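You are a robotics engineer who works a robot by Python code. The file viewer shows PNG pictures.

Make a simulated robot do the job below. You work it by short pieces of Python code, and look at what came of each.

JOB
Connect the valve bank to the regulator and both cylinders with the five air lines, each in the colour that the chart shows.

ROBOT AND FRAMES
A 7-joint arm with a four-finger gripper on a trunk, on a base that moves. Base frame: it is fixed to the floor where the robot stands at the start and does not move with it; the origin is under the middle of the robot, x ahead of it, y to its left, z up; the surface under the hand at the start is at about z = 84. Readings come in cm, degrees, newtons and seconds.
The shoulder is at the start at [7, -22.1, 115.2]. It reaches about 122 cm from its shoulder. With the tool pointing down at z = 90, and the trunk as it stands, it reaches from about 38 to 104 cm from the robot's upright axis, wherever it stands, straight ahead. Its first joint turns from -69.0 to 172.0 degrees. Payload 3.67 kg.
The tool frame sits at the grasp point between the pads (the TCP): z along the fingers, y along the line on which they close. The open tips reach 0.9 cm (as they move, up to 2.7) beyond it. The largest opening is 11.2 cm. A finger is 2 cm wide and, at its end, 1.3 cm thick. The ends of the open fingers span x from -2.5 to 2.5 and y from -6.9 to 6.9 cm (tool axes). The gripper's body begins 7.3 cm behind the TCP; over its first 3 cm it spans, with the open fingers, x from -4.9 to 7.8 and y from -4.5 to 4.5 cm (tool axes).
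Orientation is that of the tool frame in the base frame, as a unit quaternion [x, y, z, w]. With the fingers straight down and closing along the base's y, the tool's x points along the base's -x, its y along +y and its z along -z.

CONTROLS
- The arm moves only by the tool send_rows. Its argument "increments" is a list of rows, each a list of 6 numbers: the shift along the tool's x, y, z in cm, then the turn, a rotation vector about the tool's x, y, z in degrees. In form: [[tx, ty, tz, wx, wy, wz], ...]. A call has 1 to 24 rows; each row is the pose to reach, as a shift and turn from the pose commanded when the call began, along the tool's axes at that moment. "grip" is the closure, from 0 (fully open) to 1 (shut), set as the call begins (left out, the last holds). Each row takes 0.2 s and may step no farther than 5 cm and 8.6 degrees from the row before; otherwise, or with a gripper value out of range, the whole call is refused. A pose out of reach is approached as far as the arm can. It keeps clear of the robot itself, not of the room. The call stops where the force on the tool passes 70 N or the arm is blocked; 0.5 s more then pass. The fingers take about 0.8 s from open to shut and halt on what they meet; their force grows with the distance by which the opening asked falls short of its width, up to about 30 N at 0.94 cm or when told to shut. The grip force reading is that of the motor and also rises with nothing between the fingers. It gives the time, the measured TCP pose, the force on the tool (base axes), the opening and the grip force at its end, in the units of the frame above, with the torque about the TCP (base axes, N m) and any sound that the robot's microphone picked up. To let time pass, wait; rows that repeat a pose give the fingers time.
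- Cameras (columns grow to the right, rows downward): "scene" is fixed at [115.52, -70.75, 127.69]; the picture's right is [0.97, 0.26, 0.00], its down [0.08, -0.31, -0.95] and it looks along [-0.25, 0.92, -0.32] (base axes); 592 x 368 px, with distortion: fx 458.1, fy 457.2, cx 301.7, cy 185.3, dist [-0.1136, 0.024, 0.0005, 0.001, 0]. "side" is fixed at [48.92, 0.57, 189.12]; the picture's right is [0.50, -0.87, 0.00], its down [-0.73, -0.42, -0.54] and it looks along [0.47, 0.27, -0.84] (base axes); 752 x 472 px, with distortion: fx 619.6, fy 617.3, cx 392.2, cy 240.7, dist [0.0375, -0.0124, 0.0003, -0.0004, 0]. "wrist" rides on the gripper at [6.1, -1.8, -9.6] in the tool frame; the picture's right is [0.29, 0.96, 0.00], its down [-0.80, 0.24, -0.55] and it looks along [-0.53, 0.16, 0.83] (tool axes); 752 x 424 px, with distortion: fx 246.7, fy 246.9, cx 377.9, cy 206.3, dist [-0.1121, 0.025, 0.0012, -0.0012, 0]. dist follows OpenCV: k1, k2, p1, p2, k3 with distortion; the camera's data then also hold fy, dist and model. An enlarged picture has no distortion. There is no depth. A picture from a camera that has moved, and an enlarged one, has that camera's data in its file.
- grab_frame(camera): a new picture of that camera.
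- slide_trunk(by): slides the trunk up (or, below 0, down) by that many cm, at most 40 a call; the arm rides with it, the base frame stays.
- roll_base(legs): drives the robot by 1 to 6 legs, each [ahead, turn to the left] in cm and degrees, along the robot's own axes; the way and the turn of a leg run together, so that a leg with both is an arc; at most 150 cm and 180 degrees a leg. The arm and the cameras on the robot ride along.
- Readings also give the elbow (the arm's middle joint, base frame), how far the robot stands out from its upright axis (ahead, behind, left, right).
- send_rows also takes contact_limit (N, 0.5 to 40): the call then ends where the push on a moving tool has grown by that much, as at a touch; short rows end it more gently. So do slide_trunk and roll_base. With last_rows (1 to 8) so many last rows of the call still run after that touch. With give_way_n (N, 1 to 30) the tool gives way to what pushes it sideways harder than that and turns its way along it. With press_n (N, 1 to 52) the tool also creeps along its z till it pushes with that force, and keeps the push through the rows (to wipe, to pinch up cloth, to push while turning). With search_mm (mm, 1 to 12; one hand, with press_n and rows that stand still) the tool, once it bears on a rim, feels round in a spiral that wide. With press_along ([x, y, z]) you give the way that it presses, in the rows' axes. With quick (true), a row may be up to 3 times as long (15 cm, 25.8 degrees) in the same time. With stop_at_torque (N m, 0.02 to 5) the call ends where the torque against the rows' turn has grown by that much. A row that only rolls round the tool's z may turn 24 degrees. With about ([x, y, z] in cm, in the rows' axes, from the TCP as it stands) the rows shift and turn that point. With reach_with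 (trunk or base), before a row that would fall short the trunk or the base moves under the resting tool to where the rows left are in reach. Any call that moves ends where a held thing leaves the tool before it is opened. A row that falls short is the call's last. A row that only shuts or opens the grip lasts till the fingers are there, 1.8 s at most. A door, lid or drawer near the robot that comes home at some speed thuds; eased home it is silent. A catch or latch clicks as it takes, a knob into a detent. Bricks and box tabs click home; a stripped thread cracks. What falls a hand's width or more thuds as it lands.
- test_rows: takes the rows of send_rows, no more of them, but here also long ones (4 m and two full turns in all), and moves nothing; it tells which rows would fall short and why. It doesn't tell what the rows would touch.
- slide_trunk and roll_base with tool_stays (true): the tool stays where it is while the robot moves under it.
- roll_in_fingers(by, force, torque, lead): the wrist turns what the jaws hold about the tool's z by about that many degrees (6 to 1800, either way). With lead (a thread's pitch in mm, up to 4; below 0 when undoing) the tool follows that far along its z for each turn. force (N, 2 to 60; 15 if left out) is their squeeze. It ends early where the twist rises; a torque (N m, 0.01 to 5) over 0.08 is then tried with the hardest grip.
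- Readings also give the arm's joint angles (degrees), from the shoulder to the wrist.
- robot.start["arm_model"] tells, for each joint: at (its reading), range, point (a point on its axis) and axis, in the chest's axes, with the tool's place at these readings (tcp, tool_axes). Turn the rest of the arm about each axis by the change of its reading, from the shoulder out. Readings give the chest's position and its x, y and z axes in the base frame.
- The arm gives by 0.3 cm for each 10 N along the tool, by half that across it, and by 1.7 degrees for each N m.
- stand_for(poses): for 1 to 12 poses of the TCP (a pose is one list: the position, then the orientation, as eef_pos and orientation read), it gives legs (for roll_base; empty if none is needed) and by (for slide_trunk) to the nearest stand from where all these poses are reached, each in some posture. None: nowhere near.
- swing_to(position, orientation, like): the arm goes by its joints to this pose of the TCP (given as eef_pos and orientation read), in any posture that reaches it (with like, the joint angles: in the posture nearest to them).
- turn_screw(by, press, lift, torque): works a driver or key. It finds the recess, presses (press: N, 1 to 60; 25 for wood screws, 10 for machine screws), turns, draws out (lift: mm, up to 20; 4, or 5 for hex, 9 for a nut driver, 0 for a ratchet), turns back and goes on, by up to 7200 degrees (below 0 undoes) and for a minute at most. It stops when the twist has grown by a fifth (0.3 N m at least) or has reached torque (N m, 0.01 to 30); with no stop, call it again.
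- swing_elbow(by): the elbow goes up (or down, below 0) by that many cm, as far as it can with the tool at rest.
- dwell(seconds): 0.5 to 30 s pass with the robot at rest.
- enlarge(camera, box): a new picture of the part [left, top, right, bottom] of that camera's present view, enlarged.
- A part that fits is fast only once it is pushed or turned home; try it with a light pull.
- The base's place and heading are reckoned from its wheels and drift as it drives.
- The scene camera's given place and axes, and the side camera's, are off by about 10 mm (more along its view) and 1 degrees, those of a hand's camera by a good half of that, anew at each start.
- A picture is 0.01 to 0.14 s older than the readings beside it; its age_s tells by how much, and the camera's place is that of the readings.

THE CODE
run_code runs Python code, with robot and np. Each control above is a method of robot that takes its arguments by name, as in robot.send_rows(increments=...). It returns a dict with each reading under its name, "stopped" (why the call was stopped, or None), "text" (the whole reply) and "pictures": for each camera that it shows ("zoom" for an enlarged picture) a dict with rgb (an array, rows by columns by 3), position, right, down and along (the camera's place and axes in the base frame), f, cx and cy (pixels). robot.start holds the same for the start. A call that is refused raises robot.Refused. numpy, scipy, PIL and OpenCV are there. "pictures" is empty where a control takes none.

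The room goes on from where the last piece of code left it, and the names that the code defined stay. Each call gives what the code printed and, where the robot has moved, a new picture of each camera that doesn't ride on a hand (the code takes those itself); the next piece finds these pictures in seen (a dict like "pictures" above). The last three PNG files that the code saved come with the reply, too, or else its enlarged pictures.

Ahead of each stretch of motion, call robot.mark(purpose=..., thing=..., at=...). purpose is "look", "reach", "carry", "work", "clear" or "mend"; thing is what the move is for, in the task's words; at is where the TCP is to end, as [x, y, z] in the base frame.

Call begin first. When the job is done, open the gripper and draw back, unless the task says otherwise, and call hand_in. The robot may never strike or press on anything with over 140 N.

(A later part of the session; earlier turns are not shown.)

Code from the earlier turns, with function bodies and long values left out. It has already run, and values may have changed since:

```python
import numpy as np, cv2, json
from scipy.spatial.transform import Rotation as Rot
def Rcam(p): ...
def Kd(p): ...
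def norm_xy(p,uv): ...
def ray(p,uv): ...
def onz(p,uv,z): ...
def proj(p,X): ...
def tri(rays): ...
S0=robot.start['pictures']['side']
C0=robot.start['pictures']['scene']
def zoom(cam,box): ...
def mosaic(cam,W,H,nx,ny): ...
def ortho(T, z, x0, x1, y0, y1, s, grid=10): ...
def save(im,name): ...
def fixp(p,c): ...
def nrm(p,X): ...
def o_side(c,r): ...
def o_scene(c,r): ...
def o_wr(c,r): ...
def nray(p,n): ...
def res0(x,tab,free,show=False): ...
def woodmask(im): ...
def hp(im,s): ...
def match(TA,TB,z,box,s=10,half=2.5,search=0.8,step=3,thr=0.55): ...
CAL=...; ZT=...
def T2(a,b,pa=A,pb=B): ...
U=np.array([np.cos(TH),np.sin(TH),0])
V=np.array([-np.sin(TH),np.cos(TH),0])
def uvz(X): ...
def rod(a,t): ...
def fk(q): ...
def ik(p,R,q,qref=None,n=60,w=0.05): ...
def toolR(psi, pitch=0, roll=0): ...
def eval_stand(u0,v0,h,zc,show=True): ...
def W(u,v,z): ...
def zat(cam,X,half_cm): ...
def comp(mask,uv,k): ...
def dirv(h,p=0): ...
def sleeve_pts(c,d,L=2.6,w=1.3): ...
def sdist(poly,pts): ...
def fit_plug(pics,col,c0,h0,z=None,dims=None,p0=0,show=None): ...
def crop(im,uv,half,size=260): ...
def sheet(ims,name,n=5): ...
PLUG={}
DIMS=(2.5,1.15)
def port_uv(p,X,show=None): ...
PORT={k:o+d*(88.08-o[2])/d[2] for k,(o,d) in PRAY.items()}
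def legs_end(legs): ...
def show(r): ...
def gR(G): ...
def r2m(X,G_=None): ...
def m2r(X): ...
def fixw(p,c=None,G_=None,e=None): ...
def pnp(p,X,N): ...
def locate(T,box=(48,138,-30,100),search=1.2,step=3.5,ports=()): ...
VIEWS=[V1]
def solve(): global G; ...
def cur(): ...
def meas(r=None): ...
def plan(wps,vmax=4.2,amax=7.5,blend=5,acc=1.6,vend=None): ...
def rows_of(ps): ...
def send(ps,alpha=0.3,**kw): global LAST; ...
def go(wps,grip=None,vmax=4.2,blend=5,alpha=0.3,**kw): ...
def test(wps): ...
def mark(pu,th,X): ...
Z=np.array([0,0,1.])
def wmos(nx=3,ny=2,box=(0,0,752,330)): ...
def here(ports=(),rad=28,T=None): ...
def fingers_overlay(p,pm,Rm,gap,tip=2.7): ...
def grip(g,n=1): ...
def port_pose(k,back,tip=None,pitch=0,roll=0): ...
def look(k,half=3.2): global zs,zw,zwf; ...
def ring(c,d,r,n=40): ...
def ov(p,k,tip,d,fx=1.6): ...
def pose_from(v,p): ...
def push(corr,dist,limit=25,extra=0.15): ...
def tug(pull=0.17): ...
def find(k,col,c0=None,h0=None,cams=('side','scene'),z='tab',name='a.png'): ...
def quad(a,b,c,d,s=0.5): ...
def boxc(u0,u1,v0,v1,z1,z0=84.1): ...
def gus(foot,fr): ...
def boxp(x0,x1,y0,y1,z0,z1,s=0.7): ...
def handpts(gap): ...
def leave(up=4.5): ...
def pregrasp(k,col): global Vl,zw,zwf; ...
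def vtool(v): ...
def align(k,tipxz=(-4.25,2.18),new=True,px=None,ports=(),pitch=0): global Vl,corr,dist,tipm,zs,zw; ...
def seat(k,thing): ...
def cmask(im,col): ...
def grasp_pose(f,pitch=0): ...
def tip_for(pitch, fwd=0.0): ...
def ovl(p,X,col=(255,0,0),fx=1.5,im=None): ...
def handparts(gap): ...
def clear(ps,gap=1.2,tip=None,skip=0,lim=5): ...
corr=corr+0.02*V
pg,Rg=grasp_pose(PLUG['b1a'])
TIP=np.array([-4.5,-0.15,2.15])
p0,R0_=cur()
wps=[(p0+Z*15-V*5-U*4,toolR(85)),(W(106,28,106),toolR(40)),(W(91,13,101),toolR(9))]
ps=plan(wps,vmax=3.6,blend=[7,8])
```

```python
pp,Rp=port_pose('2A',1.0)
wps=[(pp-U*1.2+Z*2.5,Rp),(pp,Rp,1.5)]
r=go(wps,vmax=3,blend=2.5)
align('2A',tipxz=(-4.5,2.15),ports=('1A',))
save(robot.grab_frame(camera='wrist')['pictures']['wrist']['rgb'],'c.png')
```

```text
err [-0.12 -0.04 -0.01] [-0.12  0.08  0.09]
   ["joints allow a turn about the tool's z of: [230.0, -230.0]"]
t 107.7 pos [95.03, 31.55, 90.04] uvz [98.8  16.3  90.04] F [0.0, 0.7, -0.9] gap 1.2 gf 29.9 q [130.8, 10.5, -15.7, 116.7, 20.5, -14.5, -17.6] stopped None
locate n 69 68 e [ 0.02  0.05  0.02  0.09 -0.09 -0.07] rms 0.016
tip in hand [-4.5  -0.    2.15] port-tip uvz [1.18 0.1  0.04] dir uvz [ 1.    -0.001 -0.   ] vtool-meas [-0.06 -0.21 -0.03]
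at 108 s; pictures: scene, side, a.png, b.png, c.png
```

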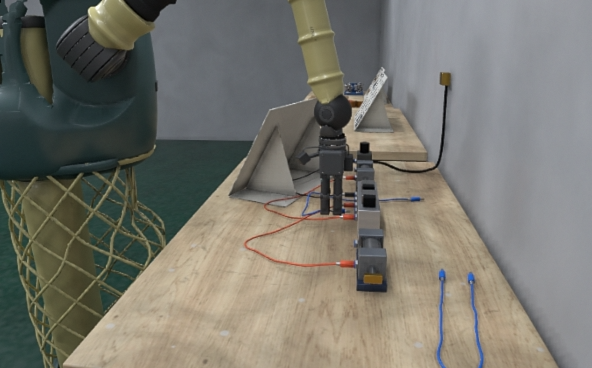

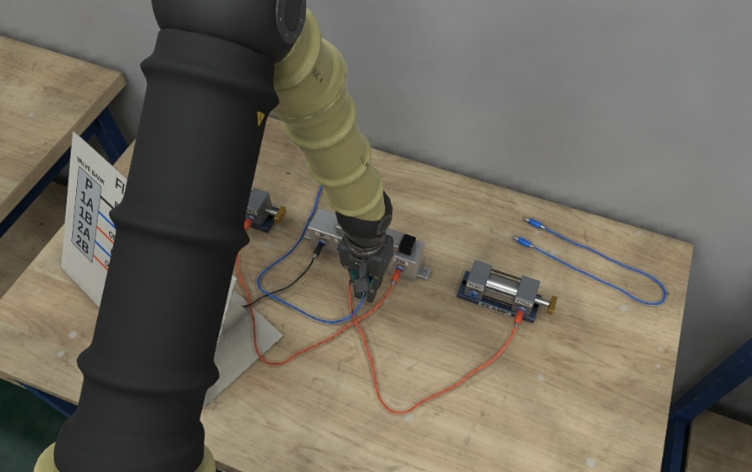

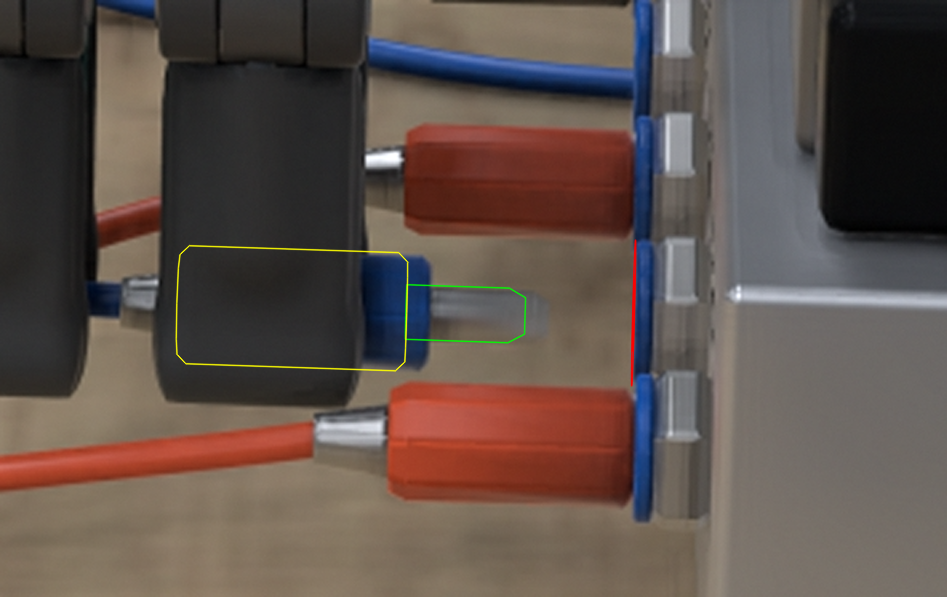

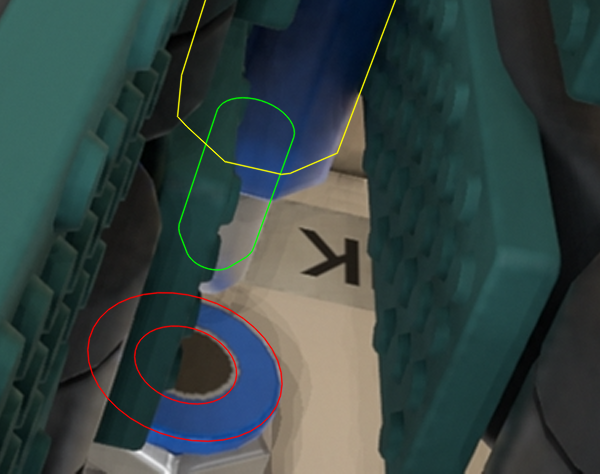

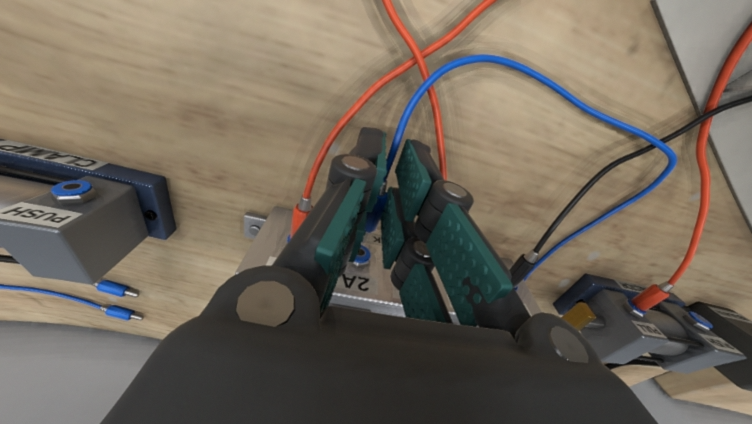

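```python
align('2A',new=False,px=(547,315)); VIEWS.append(Vl)
seat('2A','blue air line into valve bank 2A')
c0=onz(fixp(C0,CAL['scene']),(415,200),ZT+.6); print(uvz(c0))
f=find('b1b','blue',c0=c0,h0=20,cams=('scene',),name='a.png')
save(zoom('side',[220,110,420,260])['rgb'],'c.png')
```

```text
tip in hand [-4.75  0.    2.13] port-tip uvz [0.93 0.1  0.02] dir uvz [ 1.    -0.001 -0.   ] vtool-meas [-0.06 -0.21 -0.03]
 err [-0.79 -0.11  0.03] [-0.26  0.85 -0.28]
   ["joints allow a turn about the tool's z of: [230.0, -230.0]", 'heard: snap']
t 109.7 pos [97.37, 31.95, 90.09] uvz [101.17  16.32  90.09] F [-19.1, -6.0, 2.0] gap 1.2 gf 30.3 q [129.3, 9.5, -16.4, 112.8, 21.5, -18.4, -17.6] stopped None
 err [ 0.13 -0.11 -0.01] [-0.08  0.06 -0.28]
   ["joints allow a turn about the tool's z of: [230.0, -230.0]"]
t 110.4 pos [97.26, 31.93, 90.05] uvz [101.06  16.32  90.05] F [2.6, -2.4, -2.8] gap 1.2 gf 30.1 q [129.8, 9.8, -16.2, 113.7, 21.5, -16.9, -17.8] stopped None
pull N 2.2
[121.59322845  35.16169339  84.72038126]
b1b [121.78  35.85  84.72] 16.6 0.0 0.016
at 110 s; pictures: scene, side, b.png, a.png, c.png
```

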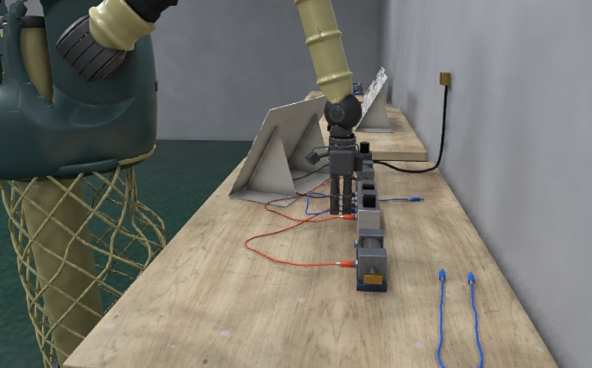

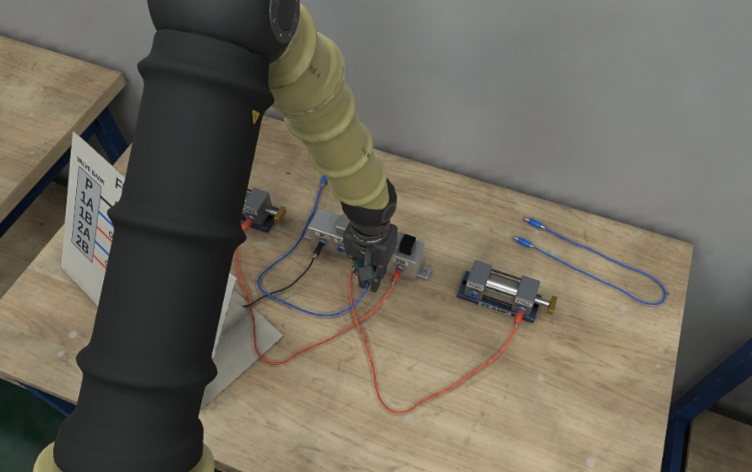

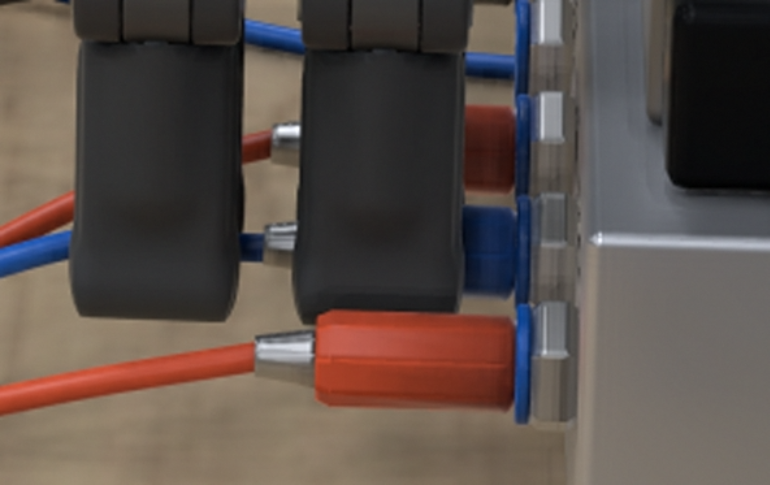

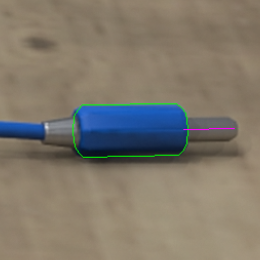

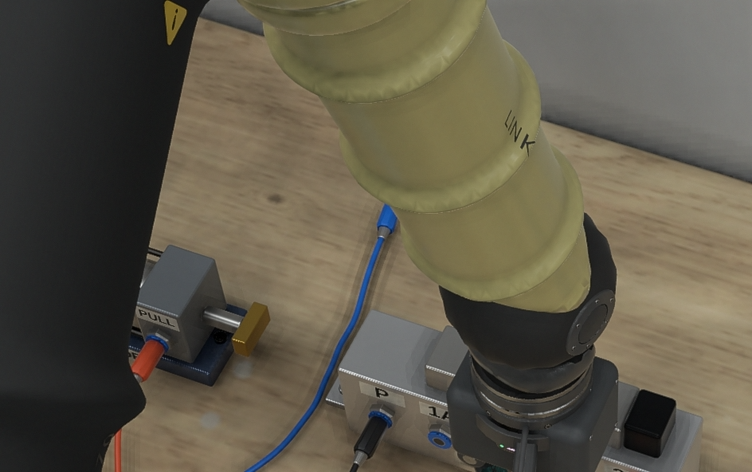

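```python
pg,Rg=grasp_pose(PLUG['b1b'])
wps=[leave(11),(pg+Z*14,Rg),(pg+Z*4,Rg)]
test(wps+[(pg,Rg)]); ps=plan(wps,blend=[5,6]); clear(ps,2.4)
mark('clear','blue air line at valve bank 2A',leave()[0])
r=grip(0.785)
mark('reach','blue air line, second end',pg)
r=go(wps,blend=[5,6])
Vl=here(); zw=zoom('wrist',[290,110,480,260]); zwl=pose_from(Vl,zw); sh=[]
f=fit_plug([zwl],'blue',PLUG['b1b']['c'],17,z=ZT+.6,dims=DIMS,show=sh); print(uvz(f['c']),f); sheet(sh,'a.png'); save(zw['rgb'],'b.png')
```

```text
every row is in reach
clear {'valve:fing': (1.7, 0), 'valve:knuck': (2.4, 0), 'valve:box': (4.9, 0)} q [117.  -3. -14.  79.  21. -40.  -7.] elbow [ 86.  34. 147.] rows 13
 err [ 0.1  -0.1   0.02] [ 0.02  0.18 -0.16]
   ['mean force: [0.68, -0.48, -0.39]', "joints allow a turn about the tool's z of: [230.0, -230.0]"]
t 112.1 pos [97.23, 31.93, 90.08] uvz [101.03  16.33  90.08] F [0.8, -0.1, -0.3] gap 2.38 gf 0.1 q [129.7, 9.8, -16.2, 113.6, 21.4, -17.0, -17.9] stopped None
 err [ 0.02  0.04 -0.05] [ 0.12 -0.01 -0.15]
   ["joints allow a turn about the tool's z of: [200.0, -210.0]"]
t 115.2 pos [112.91, 53.89, 90.71] uvz [119.95  35.56  90.71] F [-0.4, 0.7, -0.9] gap 2.38 gf 0.1 q [116.7, -2.6, -13.1, 79.0, 20.4, -40.2, -6.6] stopped None
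locate n 73 72 e [-0.09 -0.09  0.04 -0.06  0.05  0.05] rms 0.022
[121.77020439  35.95995075  84.72038126] {'c': array([114.64563545,  54.56628086,  84.72038126]), 'h': np.float64(17.757057432837115), 'p': np.float64(0.0), 'dims': array([2.5 , 1.15]), 'err': np.float64(0.016)}
at 115 s; pictures: scene, side, a.png, b.png
```

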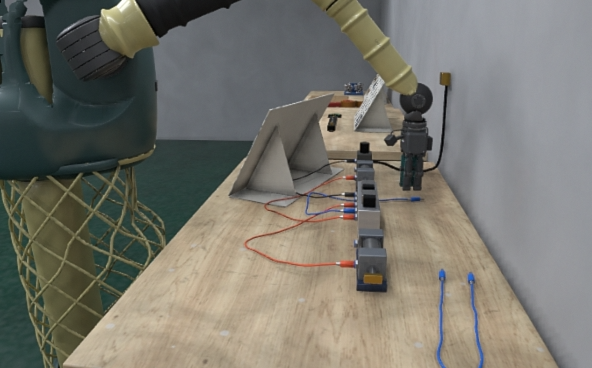

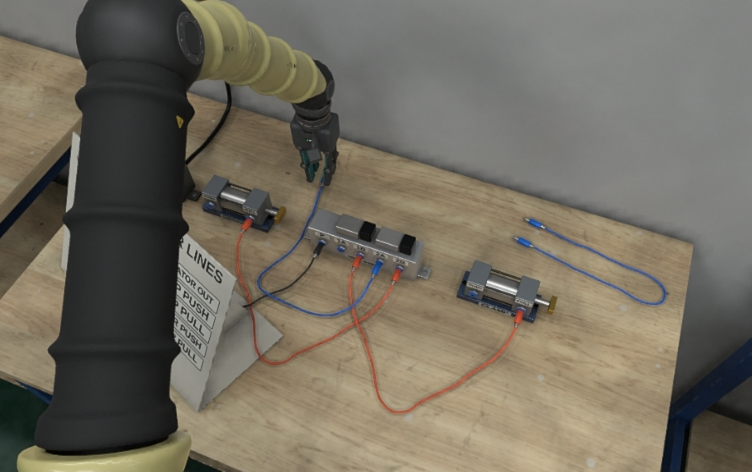

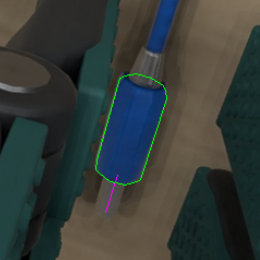

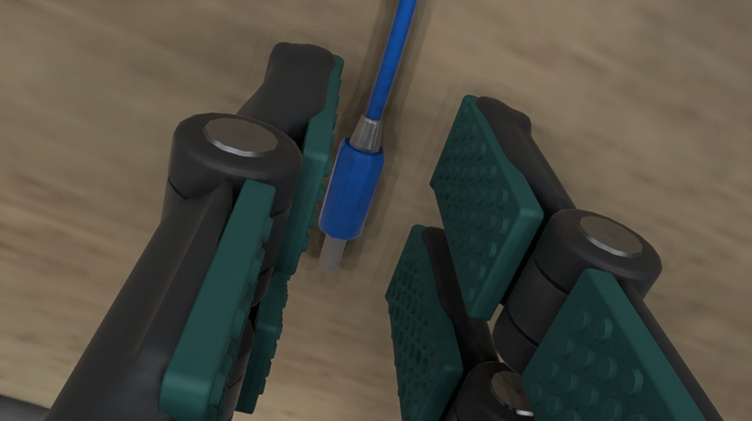

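```python
VIEWS.append(Vl)
def final_grasp(f,v):
    pv,Rv=vtool(v); p0,R0_=cur(); hv=np.degrees(np.arctan2(-Rv[1,0],-Rv[0,0])); dR=Rot.from_euler('z',f['h']-hv,degrees=True).as_matrix()
    want=f['c']-(dR@Rv)@np.array([-1.8,0,2.25]); return p0+(want-pv),dR@R0_
PLUG['b1b']=f
pg2,Rg2=final_grasp(f,Vl); print(uvz(pg2-pg).round(2))
r=go([(pg2,Rg2,2.0)])
r=grip(1.0)
TIP=np.array([-4.4,-0.2,2.22])
p0,R0_=cur(); pp,Rp=port_pose('ejPush',0.9,None,0,18)
wps=[(p0+Z*17-U*5-V*1,R0_),(W(97,34,110),toolR(9,0,6)),(W(99,46,97),Rp),(pp-Rp[:,2]*2.5,Rp),(pp,Rp,1.5)]
test(wps); ps=plan(wps,vmax=3.8,blend=[8,7,4,1]); clear(ps,tip=TIP)
save(zoom('wrist',[310,110,480,280])['rgb'],'a.png')
```

```text
[0.1  0.19 0.09]
 err [-0.07 -0.07  0.1 ] [0.05 0.22 0.16]
   ["joints allow a turn about the tool's z of: [200.0, -210.0]"]
t 116.1 pos [112.9, 53.97, 86.96] uvz [119.95  35.64  86.96] F [-0.1, -0.1, -1.2] gap 2.38 gf 0.1 q [113.3, -2.3, -12.9, 77.3, 21.1, -38.7, -8.3] stopped None
 err [-0.03 -0.02  0.05] [0.03 0.16 0.11]
   ['mean force: [0.21, -0.22, 0.02]', "joints allow a turn about the tool's z of: [200.0, -210.0]"]
t 116.7 pos [112.91, 54.0, 86.94] uvz [119.97  35.67  86.94] F [-0.3, 0.1, 0.0] gap 1.21 gf 30.1 q [113.3, -2.3, -12.9, 77.2, 21.1, -38.7, -8.3] stopped None
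every row is in reach
clear {'chart:fing': (3.1, 18), 'chart:cam': (3.1, 13), 'ej:fing': (3.4, 16), 'ej:knuck': (3.2, 18), 'ej:tip': (1.6, 17)} q [126.  -0.   9. 105.  37. -16. -10.] elbow [ 83.  32. 155.] rows 19
at 117 s; pictures: scene, side, a.png
```

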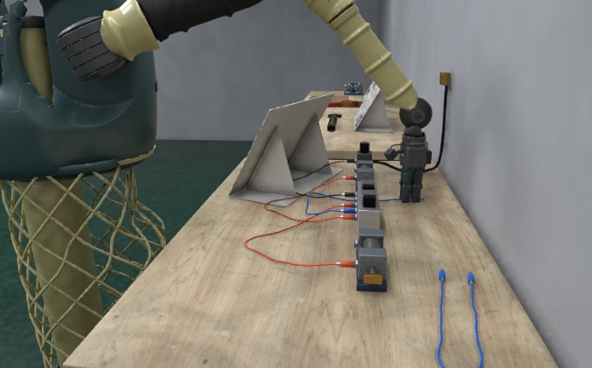

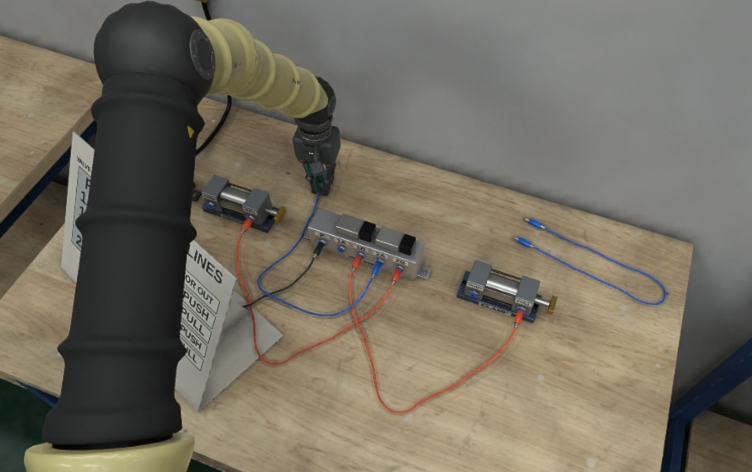

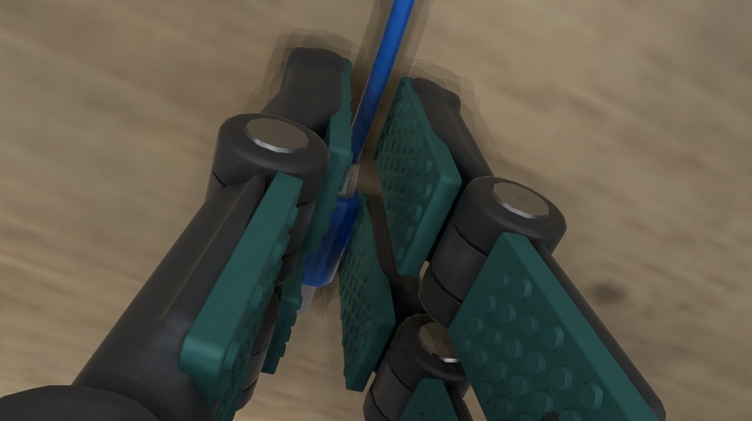

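```python
mark('carry','blue air line to EJECTOR PUSH',port_pose('ejPush',-1.3,None,0,18)[0])
r=send(ps)
align('ejPush',tipxz=(-4.4,2.22))
save(robot.grab_frame(camera='wrist')['pictures']['wrist']['rgb'],'c.png')
```

```text
err [0.08 0.15 0.05] [-0.09 -0.18 -0.16]
   ["joints allow a turn about the tool's z of: [140.0, -250.0]"]
t 121.0 pos [89.73, 67.06, 90.12] uvz [99.12 52.2  90.12] F [-0.9, 1.5, -0.8] gap 1.21 gf 30.0 q [125.6, -0.1, 9.1, 105.5, 35.3, -15.2, -8.1] stopped None
locate n 8 8 e [-0.13 -0.06  0.07  0.04  0.44 -0.2 ] rms 0.04
tip in hand [-4.4  -0.    2.22] port-tip uvz [ 0.87  0.1  -0.01] dir uvz [ 1.    -0.013 -0.001] vtool-meas [-0.05 -0.37 -0.09]
at 121 s; pictures: scene, side, a.png, b.png, c.png
```

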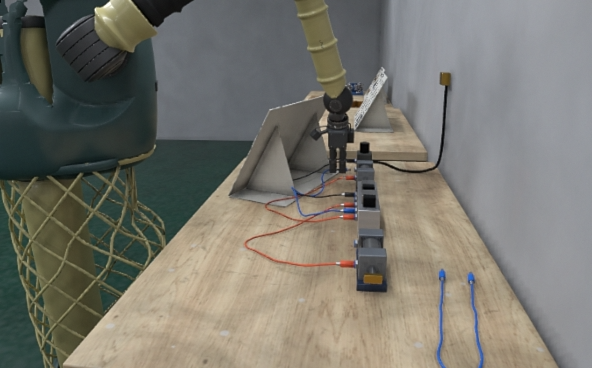

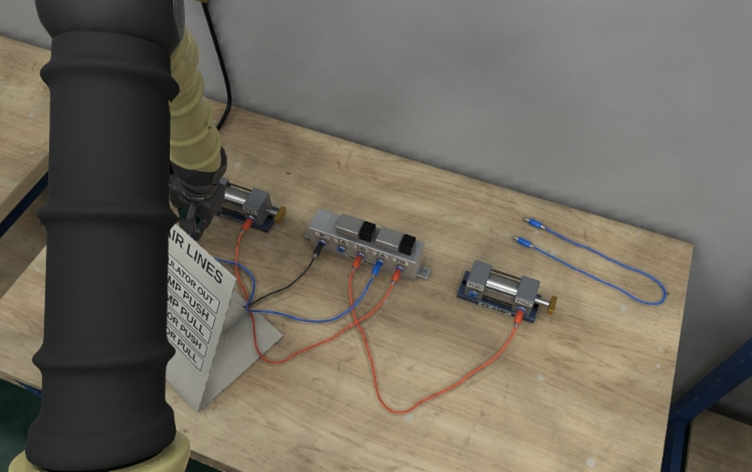

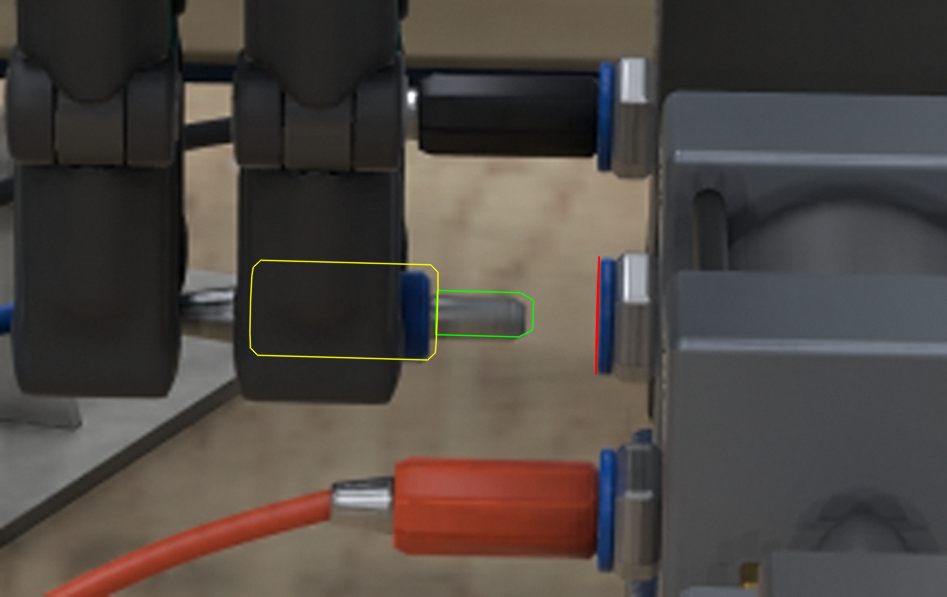

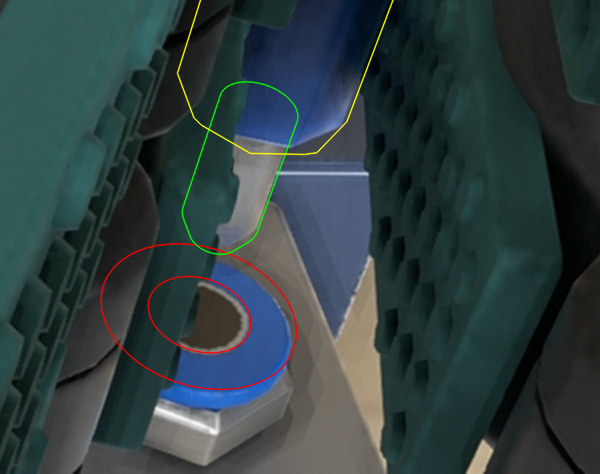

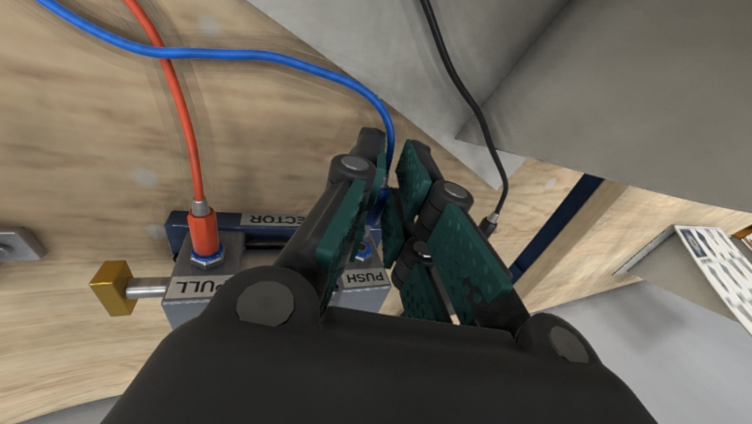

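```python
align('ejPush',new=False,px=(526,318)); corr=corr-0.03*V
seat('ejPush','blue air line into EJECTOR PUSH')
f=find('b2a','blue',h0=89,name='a.png'); f=find('b2b','blue',h0=89,name='c.png')
```

```text
tip in hand [-4.32  0.    2.26] port-tip uvz [0.95 0.09 0.03] dir uvz [ 1.    -0.013 -0.001] vtool-meas [-0.05 -0.37 -0.09]
 err [-0.85  0.08 -0.04] [-0.27  0.95  0.29]
   ["joints allow a turn about the tool's z of: [140.0, -250.0]", 'heard: snap']
t 123.0 pos [91.89, 67.45, 90.07] uvz [101.31  52.24  90.07] F [-18.9, -4.9, -0.9] gap 1.21 gf 30.1 q [124.5, -1.1, 7.1, 101.5, 35.4, -19.7, -8.1] stopped None
 err [0.34 0.03 0.02] [-0.06 -0.15 -0.  ]
   ["joints allow a turn about the tool's z of: [140.0, -250.0]"]
t 123.7 pos [92.0, 67.41, 90.13] uvz [101.41  52.19  90.13] F [3.6, 5.5, -1.8] gap 1.21 gf 29.8 q [124.7, -0.5, 7.7, 102.5, 35.5, -17.6, -8.6] stopped None
pull N 4.4
b2a [121.46  -7.85  84.72] 88.7 0.0 0.013
b2b [126.76  -8.8   84.72] 88.5 0.0 0.02
at 124 s; pictures: scene, side, b.png, a.png, c.png
```

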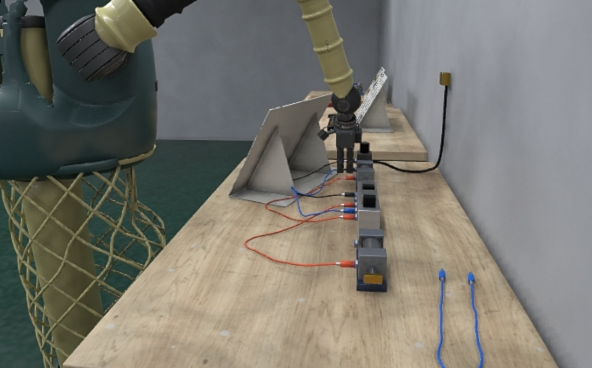

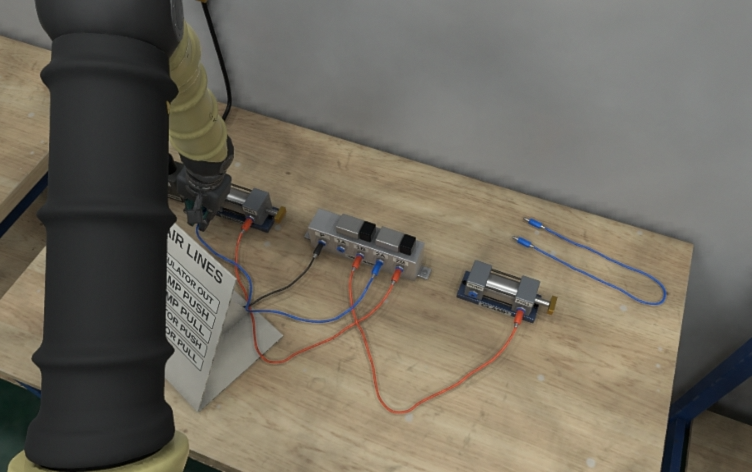

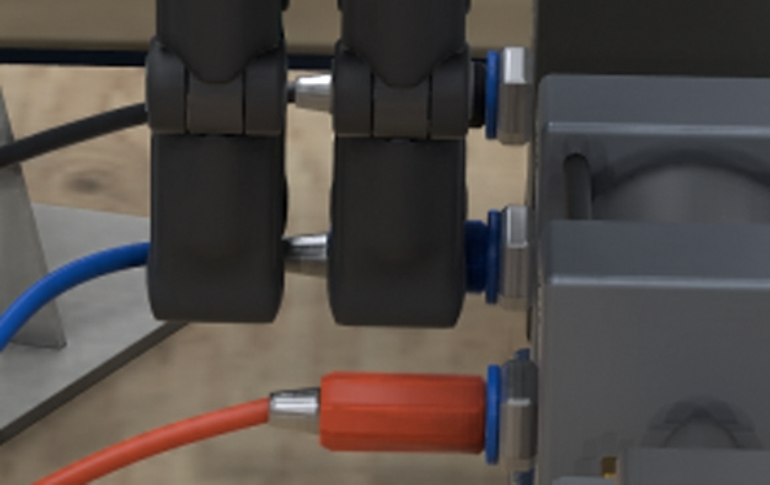

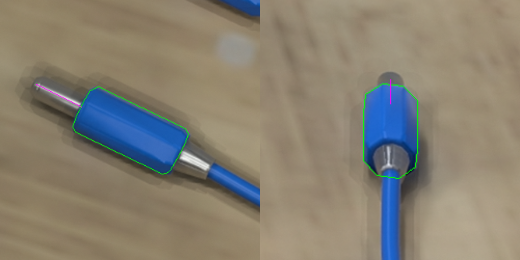

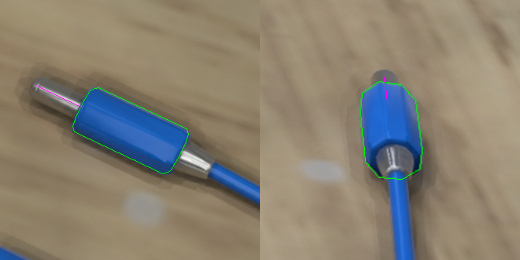

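```python
solve()
def grasp_pose(f,pitch=0):
    d=dirv(f['h']); R=toolR(f['h'],pitch); p=f['c']-1.7*d+0.04*R[:,1]; p[2]=ZT+2.85; return p,R
PLUG['b2a']['h']=89.0
pg,Rg=grasp_pose(PLUG['b2a'])
p0,R0_=cur()
wps=[(p0-R0_[:,2]*10-U*0.3,R0_),(W(108,25,103),toolR(40,0,4)),(pg+Z*13,toolR(85)),(pg+Z*3,Rg),(pg,Rg,2.0)]
test(wps); ps=plan(wps,blend=[5,10,7,0],vmax=4.6); clear(ps,3.1)
```

```text
handeye [-0.33  0.02 -0.21  0.47 -0.14 -0.36] [0.03 0.18 0.26 0.05 0.05 0.07]
G [ 0.04  0.2   0.17  0.   -0.02 -0.22] [0.03 0.03 0.31 0.03 0.04 0.07]
[[ 0.01 -0.03  0.05  0.08  0.01 -0.06]
 [-0.14 -0.1  -0.03  0.01  0.01  0.04]
 [ 0.1   0.01  0.02 -0.03 -0.08  0.09]
 [ 0.04 -0.05 -0.01 -0.05 -0.   -0.05]
 [-0.02 -0.05 -0.03 -0.03  0.02 -0.02]
 [-0.04  0.01 -0.05 -0.1  -0.01 -0.01]
 [-0.02  0.07  0.01  0.07 -0.05 -0.05]
 [ 0.05 -0.04  0.05 -0.02  0.03  0.02]
 [-0.07  0.11 -0.08  0.05  0.01  0.01]
 [-0.01  0.06  0.06  0.03  0.03  0.08]
 [ 0.09  0.06 -0.04  0.04 -0.04 -0.1 ]
 [ 0.   -0.02  0.01 -0.01  0.05 -0.01]
 [ 0.05 -0.01 -0.01  0.02  0.03  0.03]
 [ 0.03  0.06  0.02  0.06 -0.07 -0.05]
 [-0.07 -0.08  0.03 -0.08  0.06  0.04]]
every row is in reach
clear {'chart:cam': (3.9, 2), 'ej:fing': (1.4, 0), 'ej:knuck': (1.5, 0)} q [119.  41.  -8.  73. -17. -41. -87.] elbow [ 88.  -5. 143.] rows 21
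at 124 s; pictures: scene, side
```

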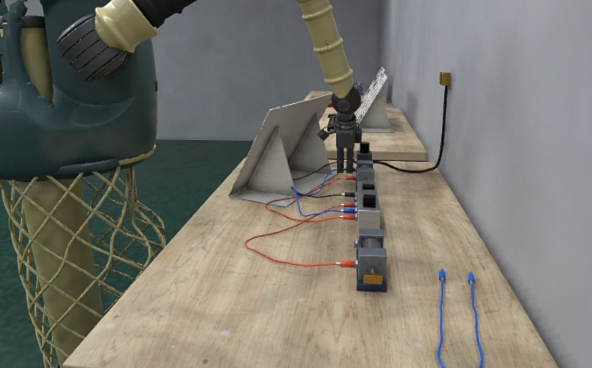

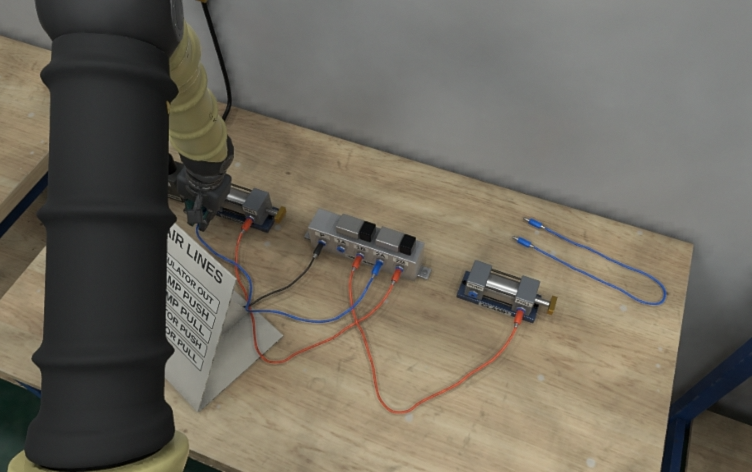

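```python
mark('clear','blue air line at EJECTOR PUSH',wps[0][0])
r=grip(0.72)
mark('reach','second blue air line',pg)
r=go(wps,blend=[5,10,7,0],vmax=4.6)
pregrasp('b2a','blue')
save(zoom('side',[140,160,440,380])['rgb'],'a.png')
```

```text
err [ 0.28 -0.02 -0.13] [ 0.18 -0.13  0.  ]
   ['mean force: [-0.23, 0.1, -0.17]', "joints allow a turn about the tool's z of: [140.0, -250.0]"]
t 125.2 pos [91.95, 67.35, 89.98] uvz [101.35  52.14  89.98] F [-0.7, 0.6, -0.7] gap 3.08 gf 0.1 q [124.7, -0.4, 7.8, 102.5, 35.4, -17.6, -8.6] stopped None
 err [ 0.05 -0.14  0.03] [ 0.25  0.06 -0.2 ]
   ["joints allow a turn about the tool's z of: [300.0, -110.0]"]
t 129.6 pos [121.26, 9.31, 86.83] uvz [121.22  -9.77  86.83] F [-0.4, -0.3, 0.8] gap 3.08 gf 0.0 q [119.3, 41.4, -8.1, 72.4, -17.3, -41.1, -86.8] stopped None
locate n 20 20 e [ 0.15  0.01 -0.05 -0.1   0.01 -0.1 ] rms 0.018
plug in tool (camera) [-1.9  -0.09  2.32] (map) [-1.82  0.04  2.29]
at 130 s; pictures: scene, side, b.png, a.png
```

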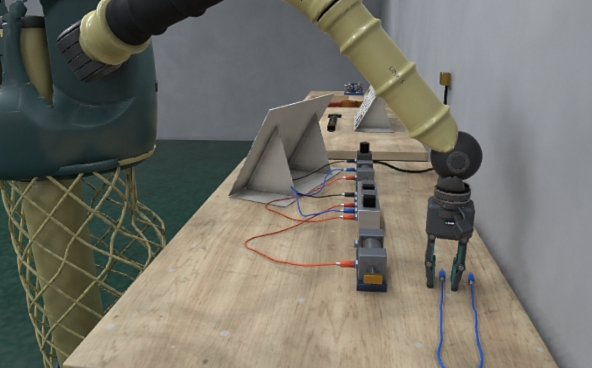

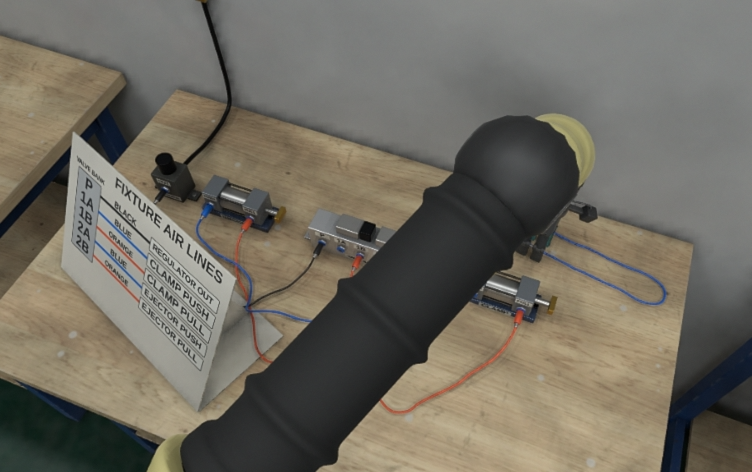

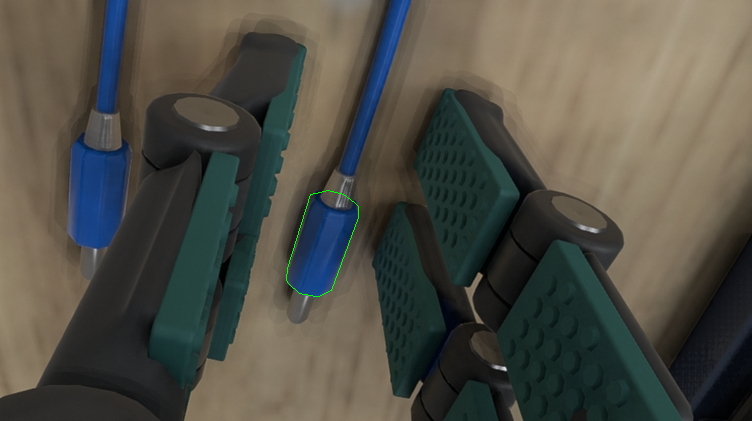

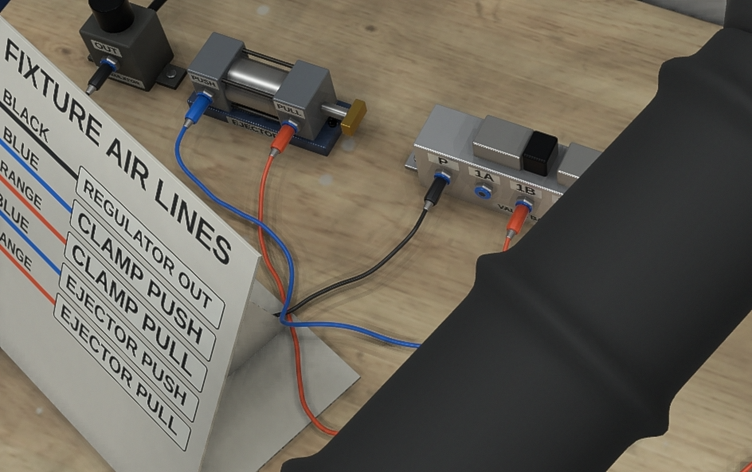

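```python
r=grip(1.0)
TIP=np.array([-4.55,-0.17,2.25])
p0,R0_=cur(); pp,Rp=port_pose('1A',1.0)
wps=[(p0+Z*13+V*7-U*1,toolR(85)),(W(104,13,104),toolR(45)),(W(96,23.5,97.5),Rp)]
test(wps); ps=plan(wps,vmax=3.6,blend=[7,7]); clear(ps,tip=TIP)
mark('carry','second blue air line to valve bank 1A',port_pose('1A',-1.3)[0])
r=send(ps)
save(zoom('scene',[290,170,520,330])['rgb'],'a.png'); save(zoom('side',[300,180,640,380])['rgb'],'b.png'); save(robot.grab_frame(camera='wrist')['pictures']['wrist']['rgb'],'c.png')
```

```text
err [ 0.08 -0.03 -0.09] [ 0.33  0.04 -0.14]
   ['mean force: [0.35, -0.05, 0.5]', "joints allow a turn about the tool's z of: [300.0, -110.0]"]
t 130.2 pos [121.29, 9.38, 86.72] uvz [121.26  -9.71  86.72] F [-0.4, 0.5, -0.7] gap 1.24 gf 29.6 q [119.3, 41.4, -8.0, 72.5, -17.3, -40.9, -86.8] stopped None
every row is in reach
clear {'valve:tip': (4.6, 13)} q [139.   2. -13. 122.  24. -19. -13.] elbow [ 77.  26. 164.] rows 17
 err [-0.   -0.05 -0.18] [0.23 0.   0.07]
   ["joints allow a turn about the tool's z of: [110.0, -240.0]"]
t 134.3 pos [91.1, 37.95, 97.16] uvz [95.92 23.23 97.16] F [0.3, -1.1, -0.9] gap 1.24 gf 30.1 q [138.6, 2.0, -13.1, 122.0, 23.8, -18.5, -13.6] stopped None
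at 134 s; pictures: scene, side, a.png, b.png, c.png
```

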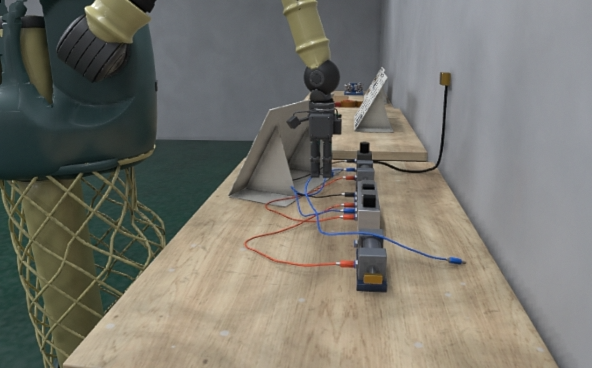

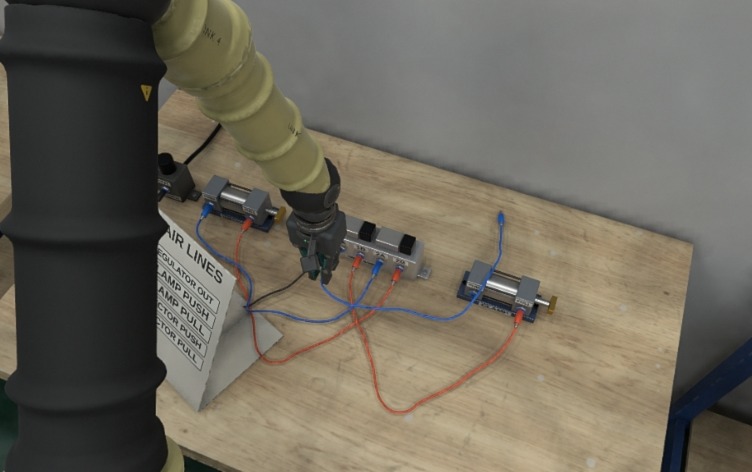

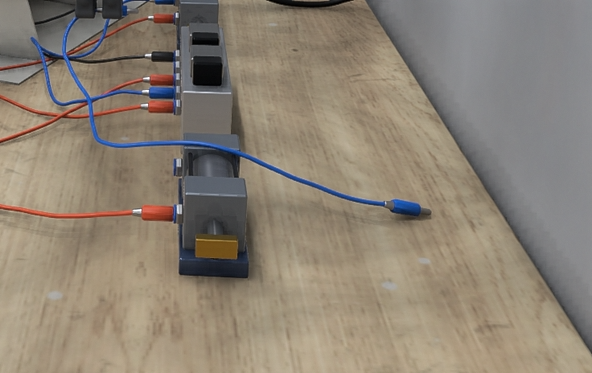

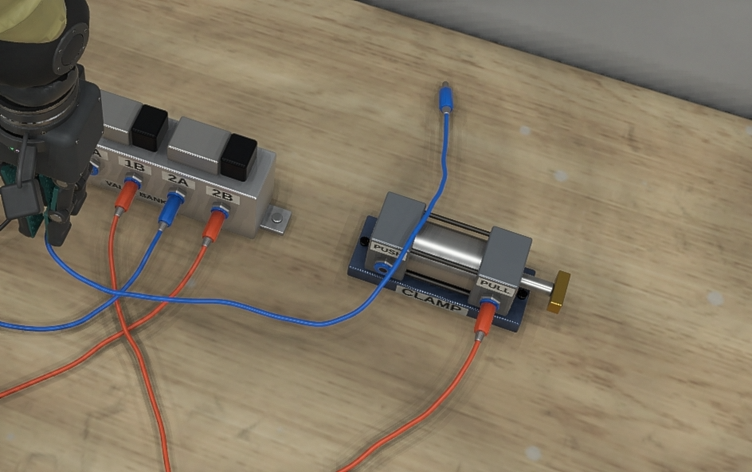

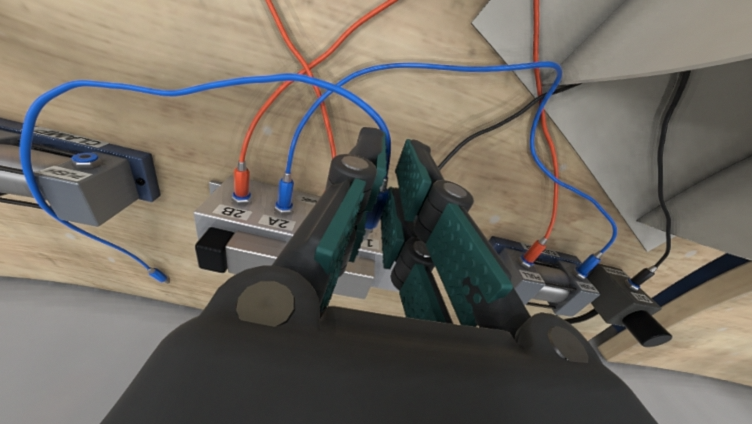

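```python
wps=[(pp-U*0.9+Z*2.2,Rp),(pp,Rp,1.5)]
r=go(wps,vmax=3,blend=2)
align('1A',tipxz=(-4.55,2.25))
save(robot.grab_frame(camera='wrist')['pictures']['wrist']['rgb'],'c.png')
```

```text
err [-0.08 -0.02 -0.07] [0.23 0.   0.18]
   ["joints allow a turn about the tool's z of: [220.0, -240.0]"]
t 135.8 pos [93.74, 39.45, 90.09] uvz [98.76 24.3  90.09] F [0.4, -0.7, -0.2] gap 1.24 gf 30.1 q [129.8, 3.8, -11.0, 115.9, 24.1, -15.3, -13.0] stopped None
locate n 33 33 e [-0.07  0.05  0.03  0.02 -0.05 -0.06] rms 0.024
tip in hand [-4.55 -0.    2.25] port-tip uvz [ 1.13 -0.01  0.07] dir uvz [1.    0.001 0.   ] vtool-meas [-0.06 -0.15  0.01]
at 136 s; pictures: scene, side, a.png, b.png, c.png
```

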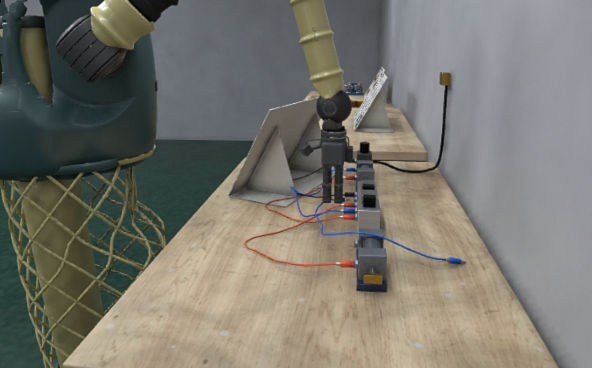

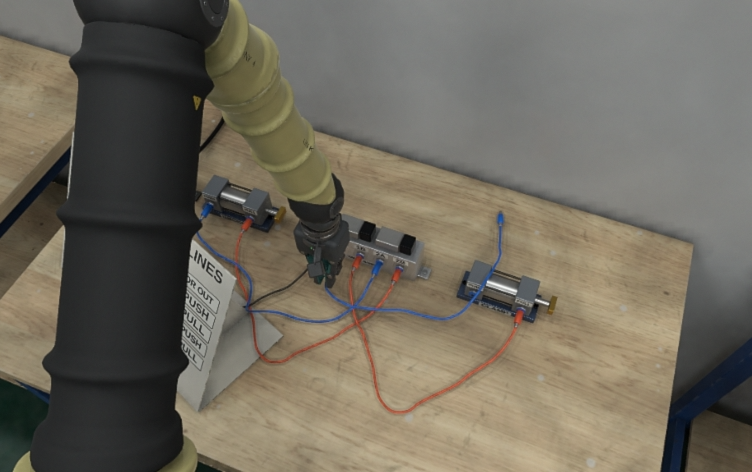

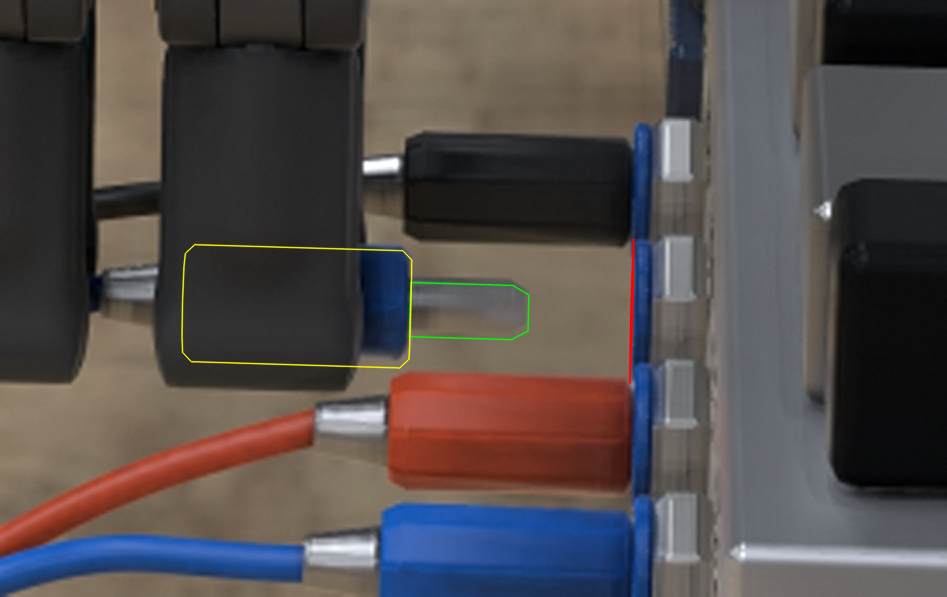

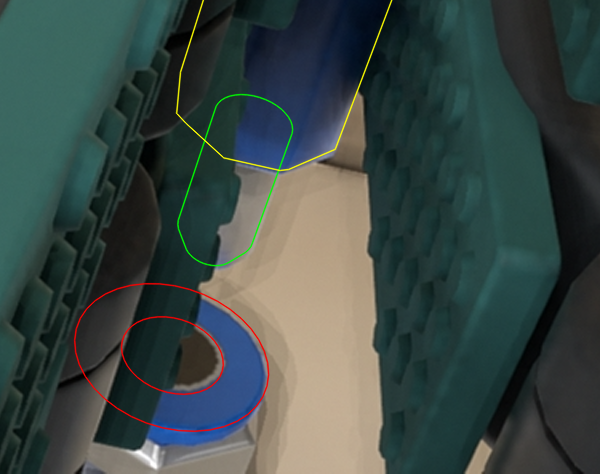

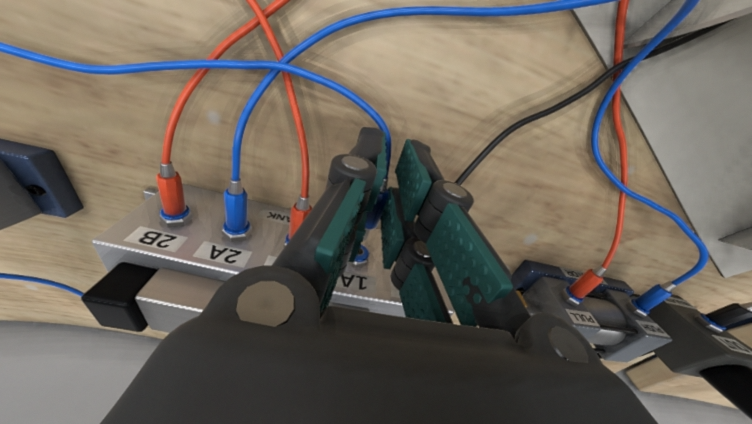

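```python
align('1A',new=False,px=(530,310)); corr=corr-0.03*V
seat('1A','second blue air line into valve bank 1A')
c0=onz(fixp(S0,CAL['side']),(501,218),ZT+.6); print(uvz(c0))
f=find('b2b','blue',c0=c0,h0=-10,name='a.png')
f2=fit_plug([zat(c,f['c'],4.5) for c in('side','scene')],'blue',f['c'],f['h'],dims=DIMS); print(uvz(f2['c']),f2)
```

```text
tip in hand [-4.58  0.    2.21] port-tip uvz [ 1.11 -0.01  0.03] dir uvz [1.    0.001 0.   ] vtool-meas [-0.06 -0.15  0.01]
 err [-0.81  0.05 -0.01] [-0.39  1.11 -0.1 ]
   ["joints allow a turn about the tool's z of: [220.0, -240.0]", 'heard: snap']
t 137.8 pos [96.2, 39.88, 90.16] uvz [101.25  24.34  90.16] F [-20.4, -1.7, -0.3] gap 1.24 gf 29.8 q [128.2, 2.2, -12.8, 111.6, 26.4, -20.1, -14.4] stopped None
 err [ 0.3  -0.01 -0.01] [-0.19  0.09 -0.1 ]
   ["joints allow a turn about the tool's z of: [220.0, -240.0]"]
t 138.4 pos [96.27, 39.83, 90.16] uvz [101.32  24.28  90.16] F [5.7, 2.3, -2.0] gap 1.24 gf 30.3 q [128.7, 2.4, -12.5, 112.6, 26.5, -18.3, -14.7] stopped None
pull N 6.0
[125.52074719  -1.96758272  84.72038126]
b2b [125.08  -1.48  84.72] -12.2 0.0 0.072
[125.18950702  -1.2587907   84.6035607 ] {'c': array([123.84513469,  18.34066066,  84.6035607 ]), 'h': np.float64(-29.62947236898264), 'p': np.float64(9.838223420051225), 'dims': array([2.5 , 1.15]), 'err': np.float64(0.043)}
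at 138 s; pictures: scene, side, b.png, a.png
```

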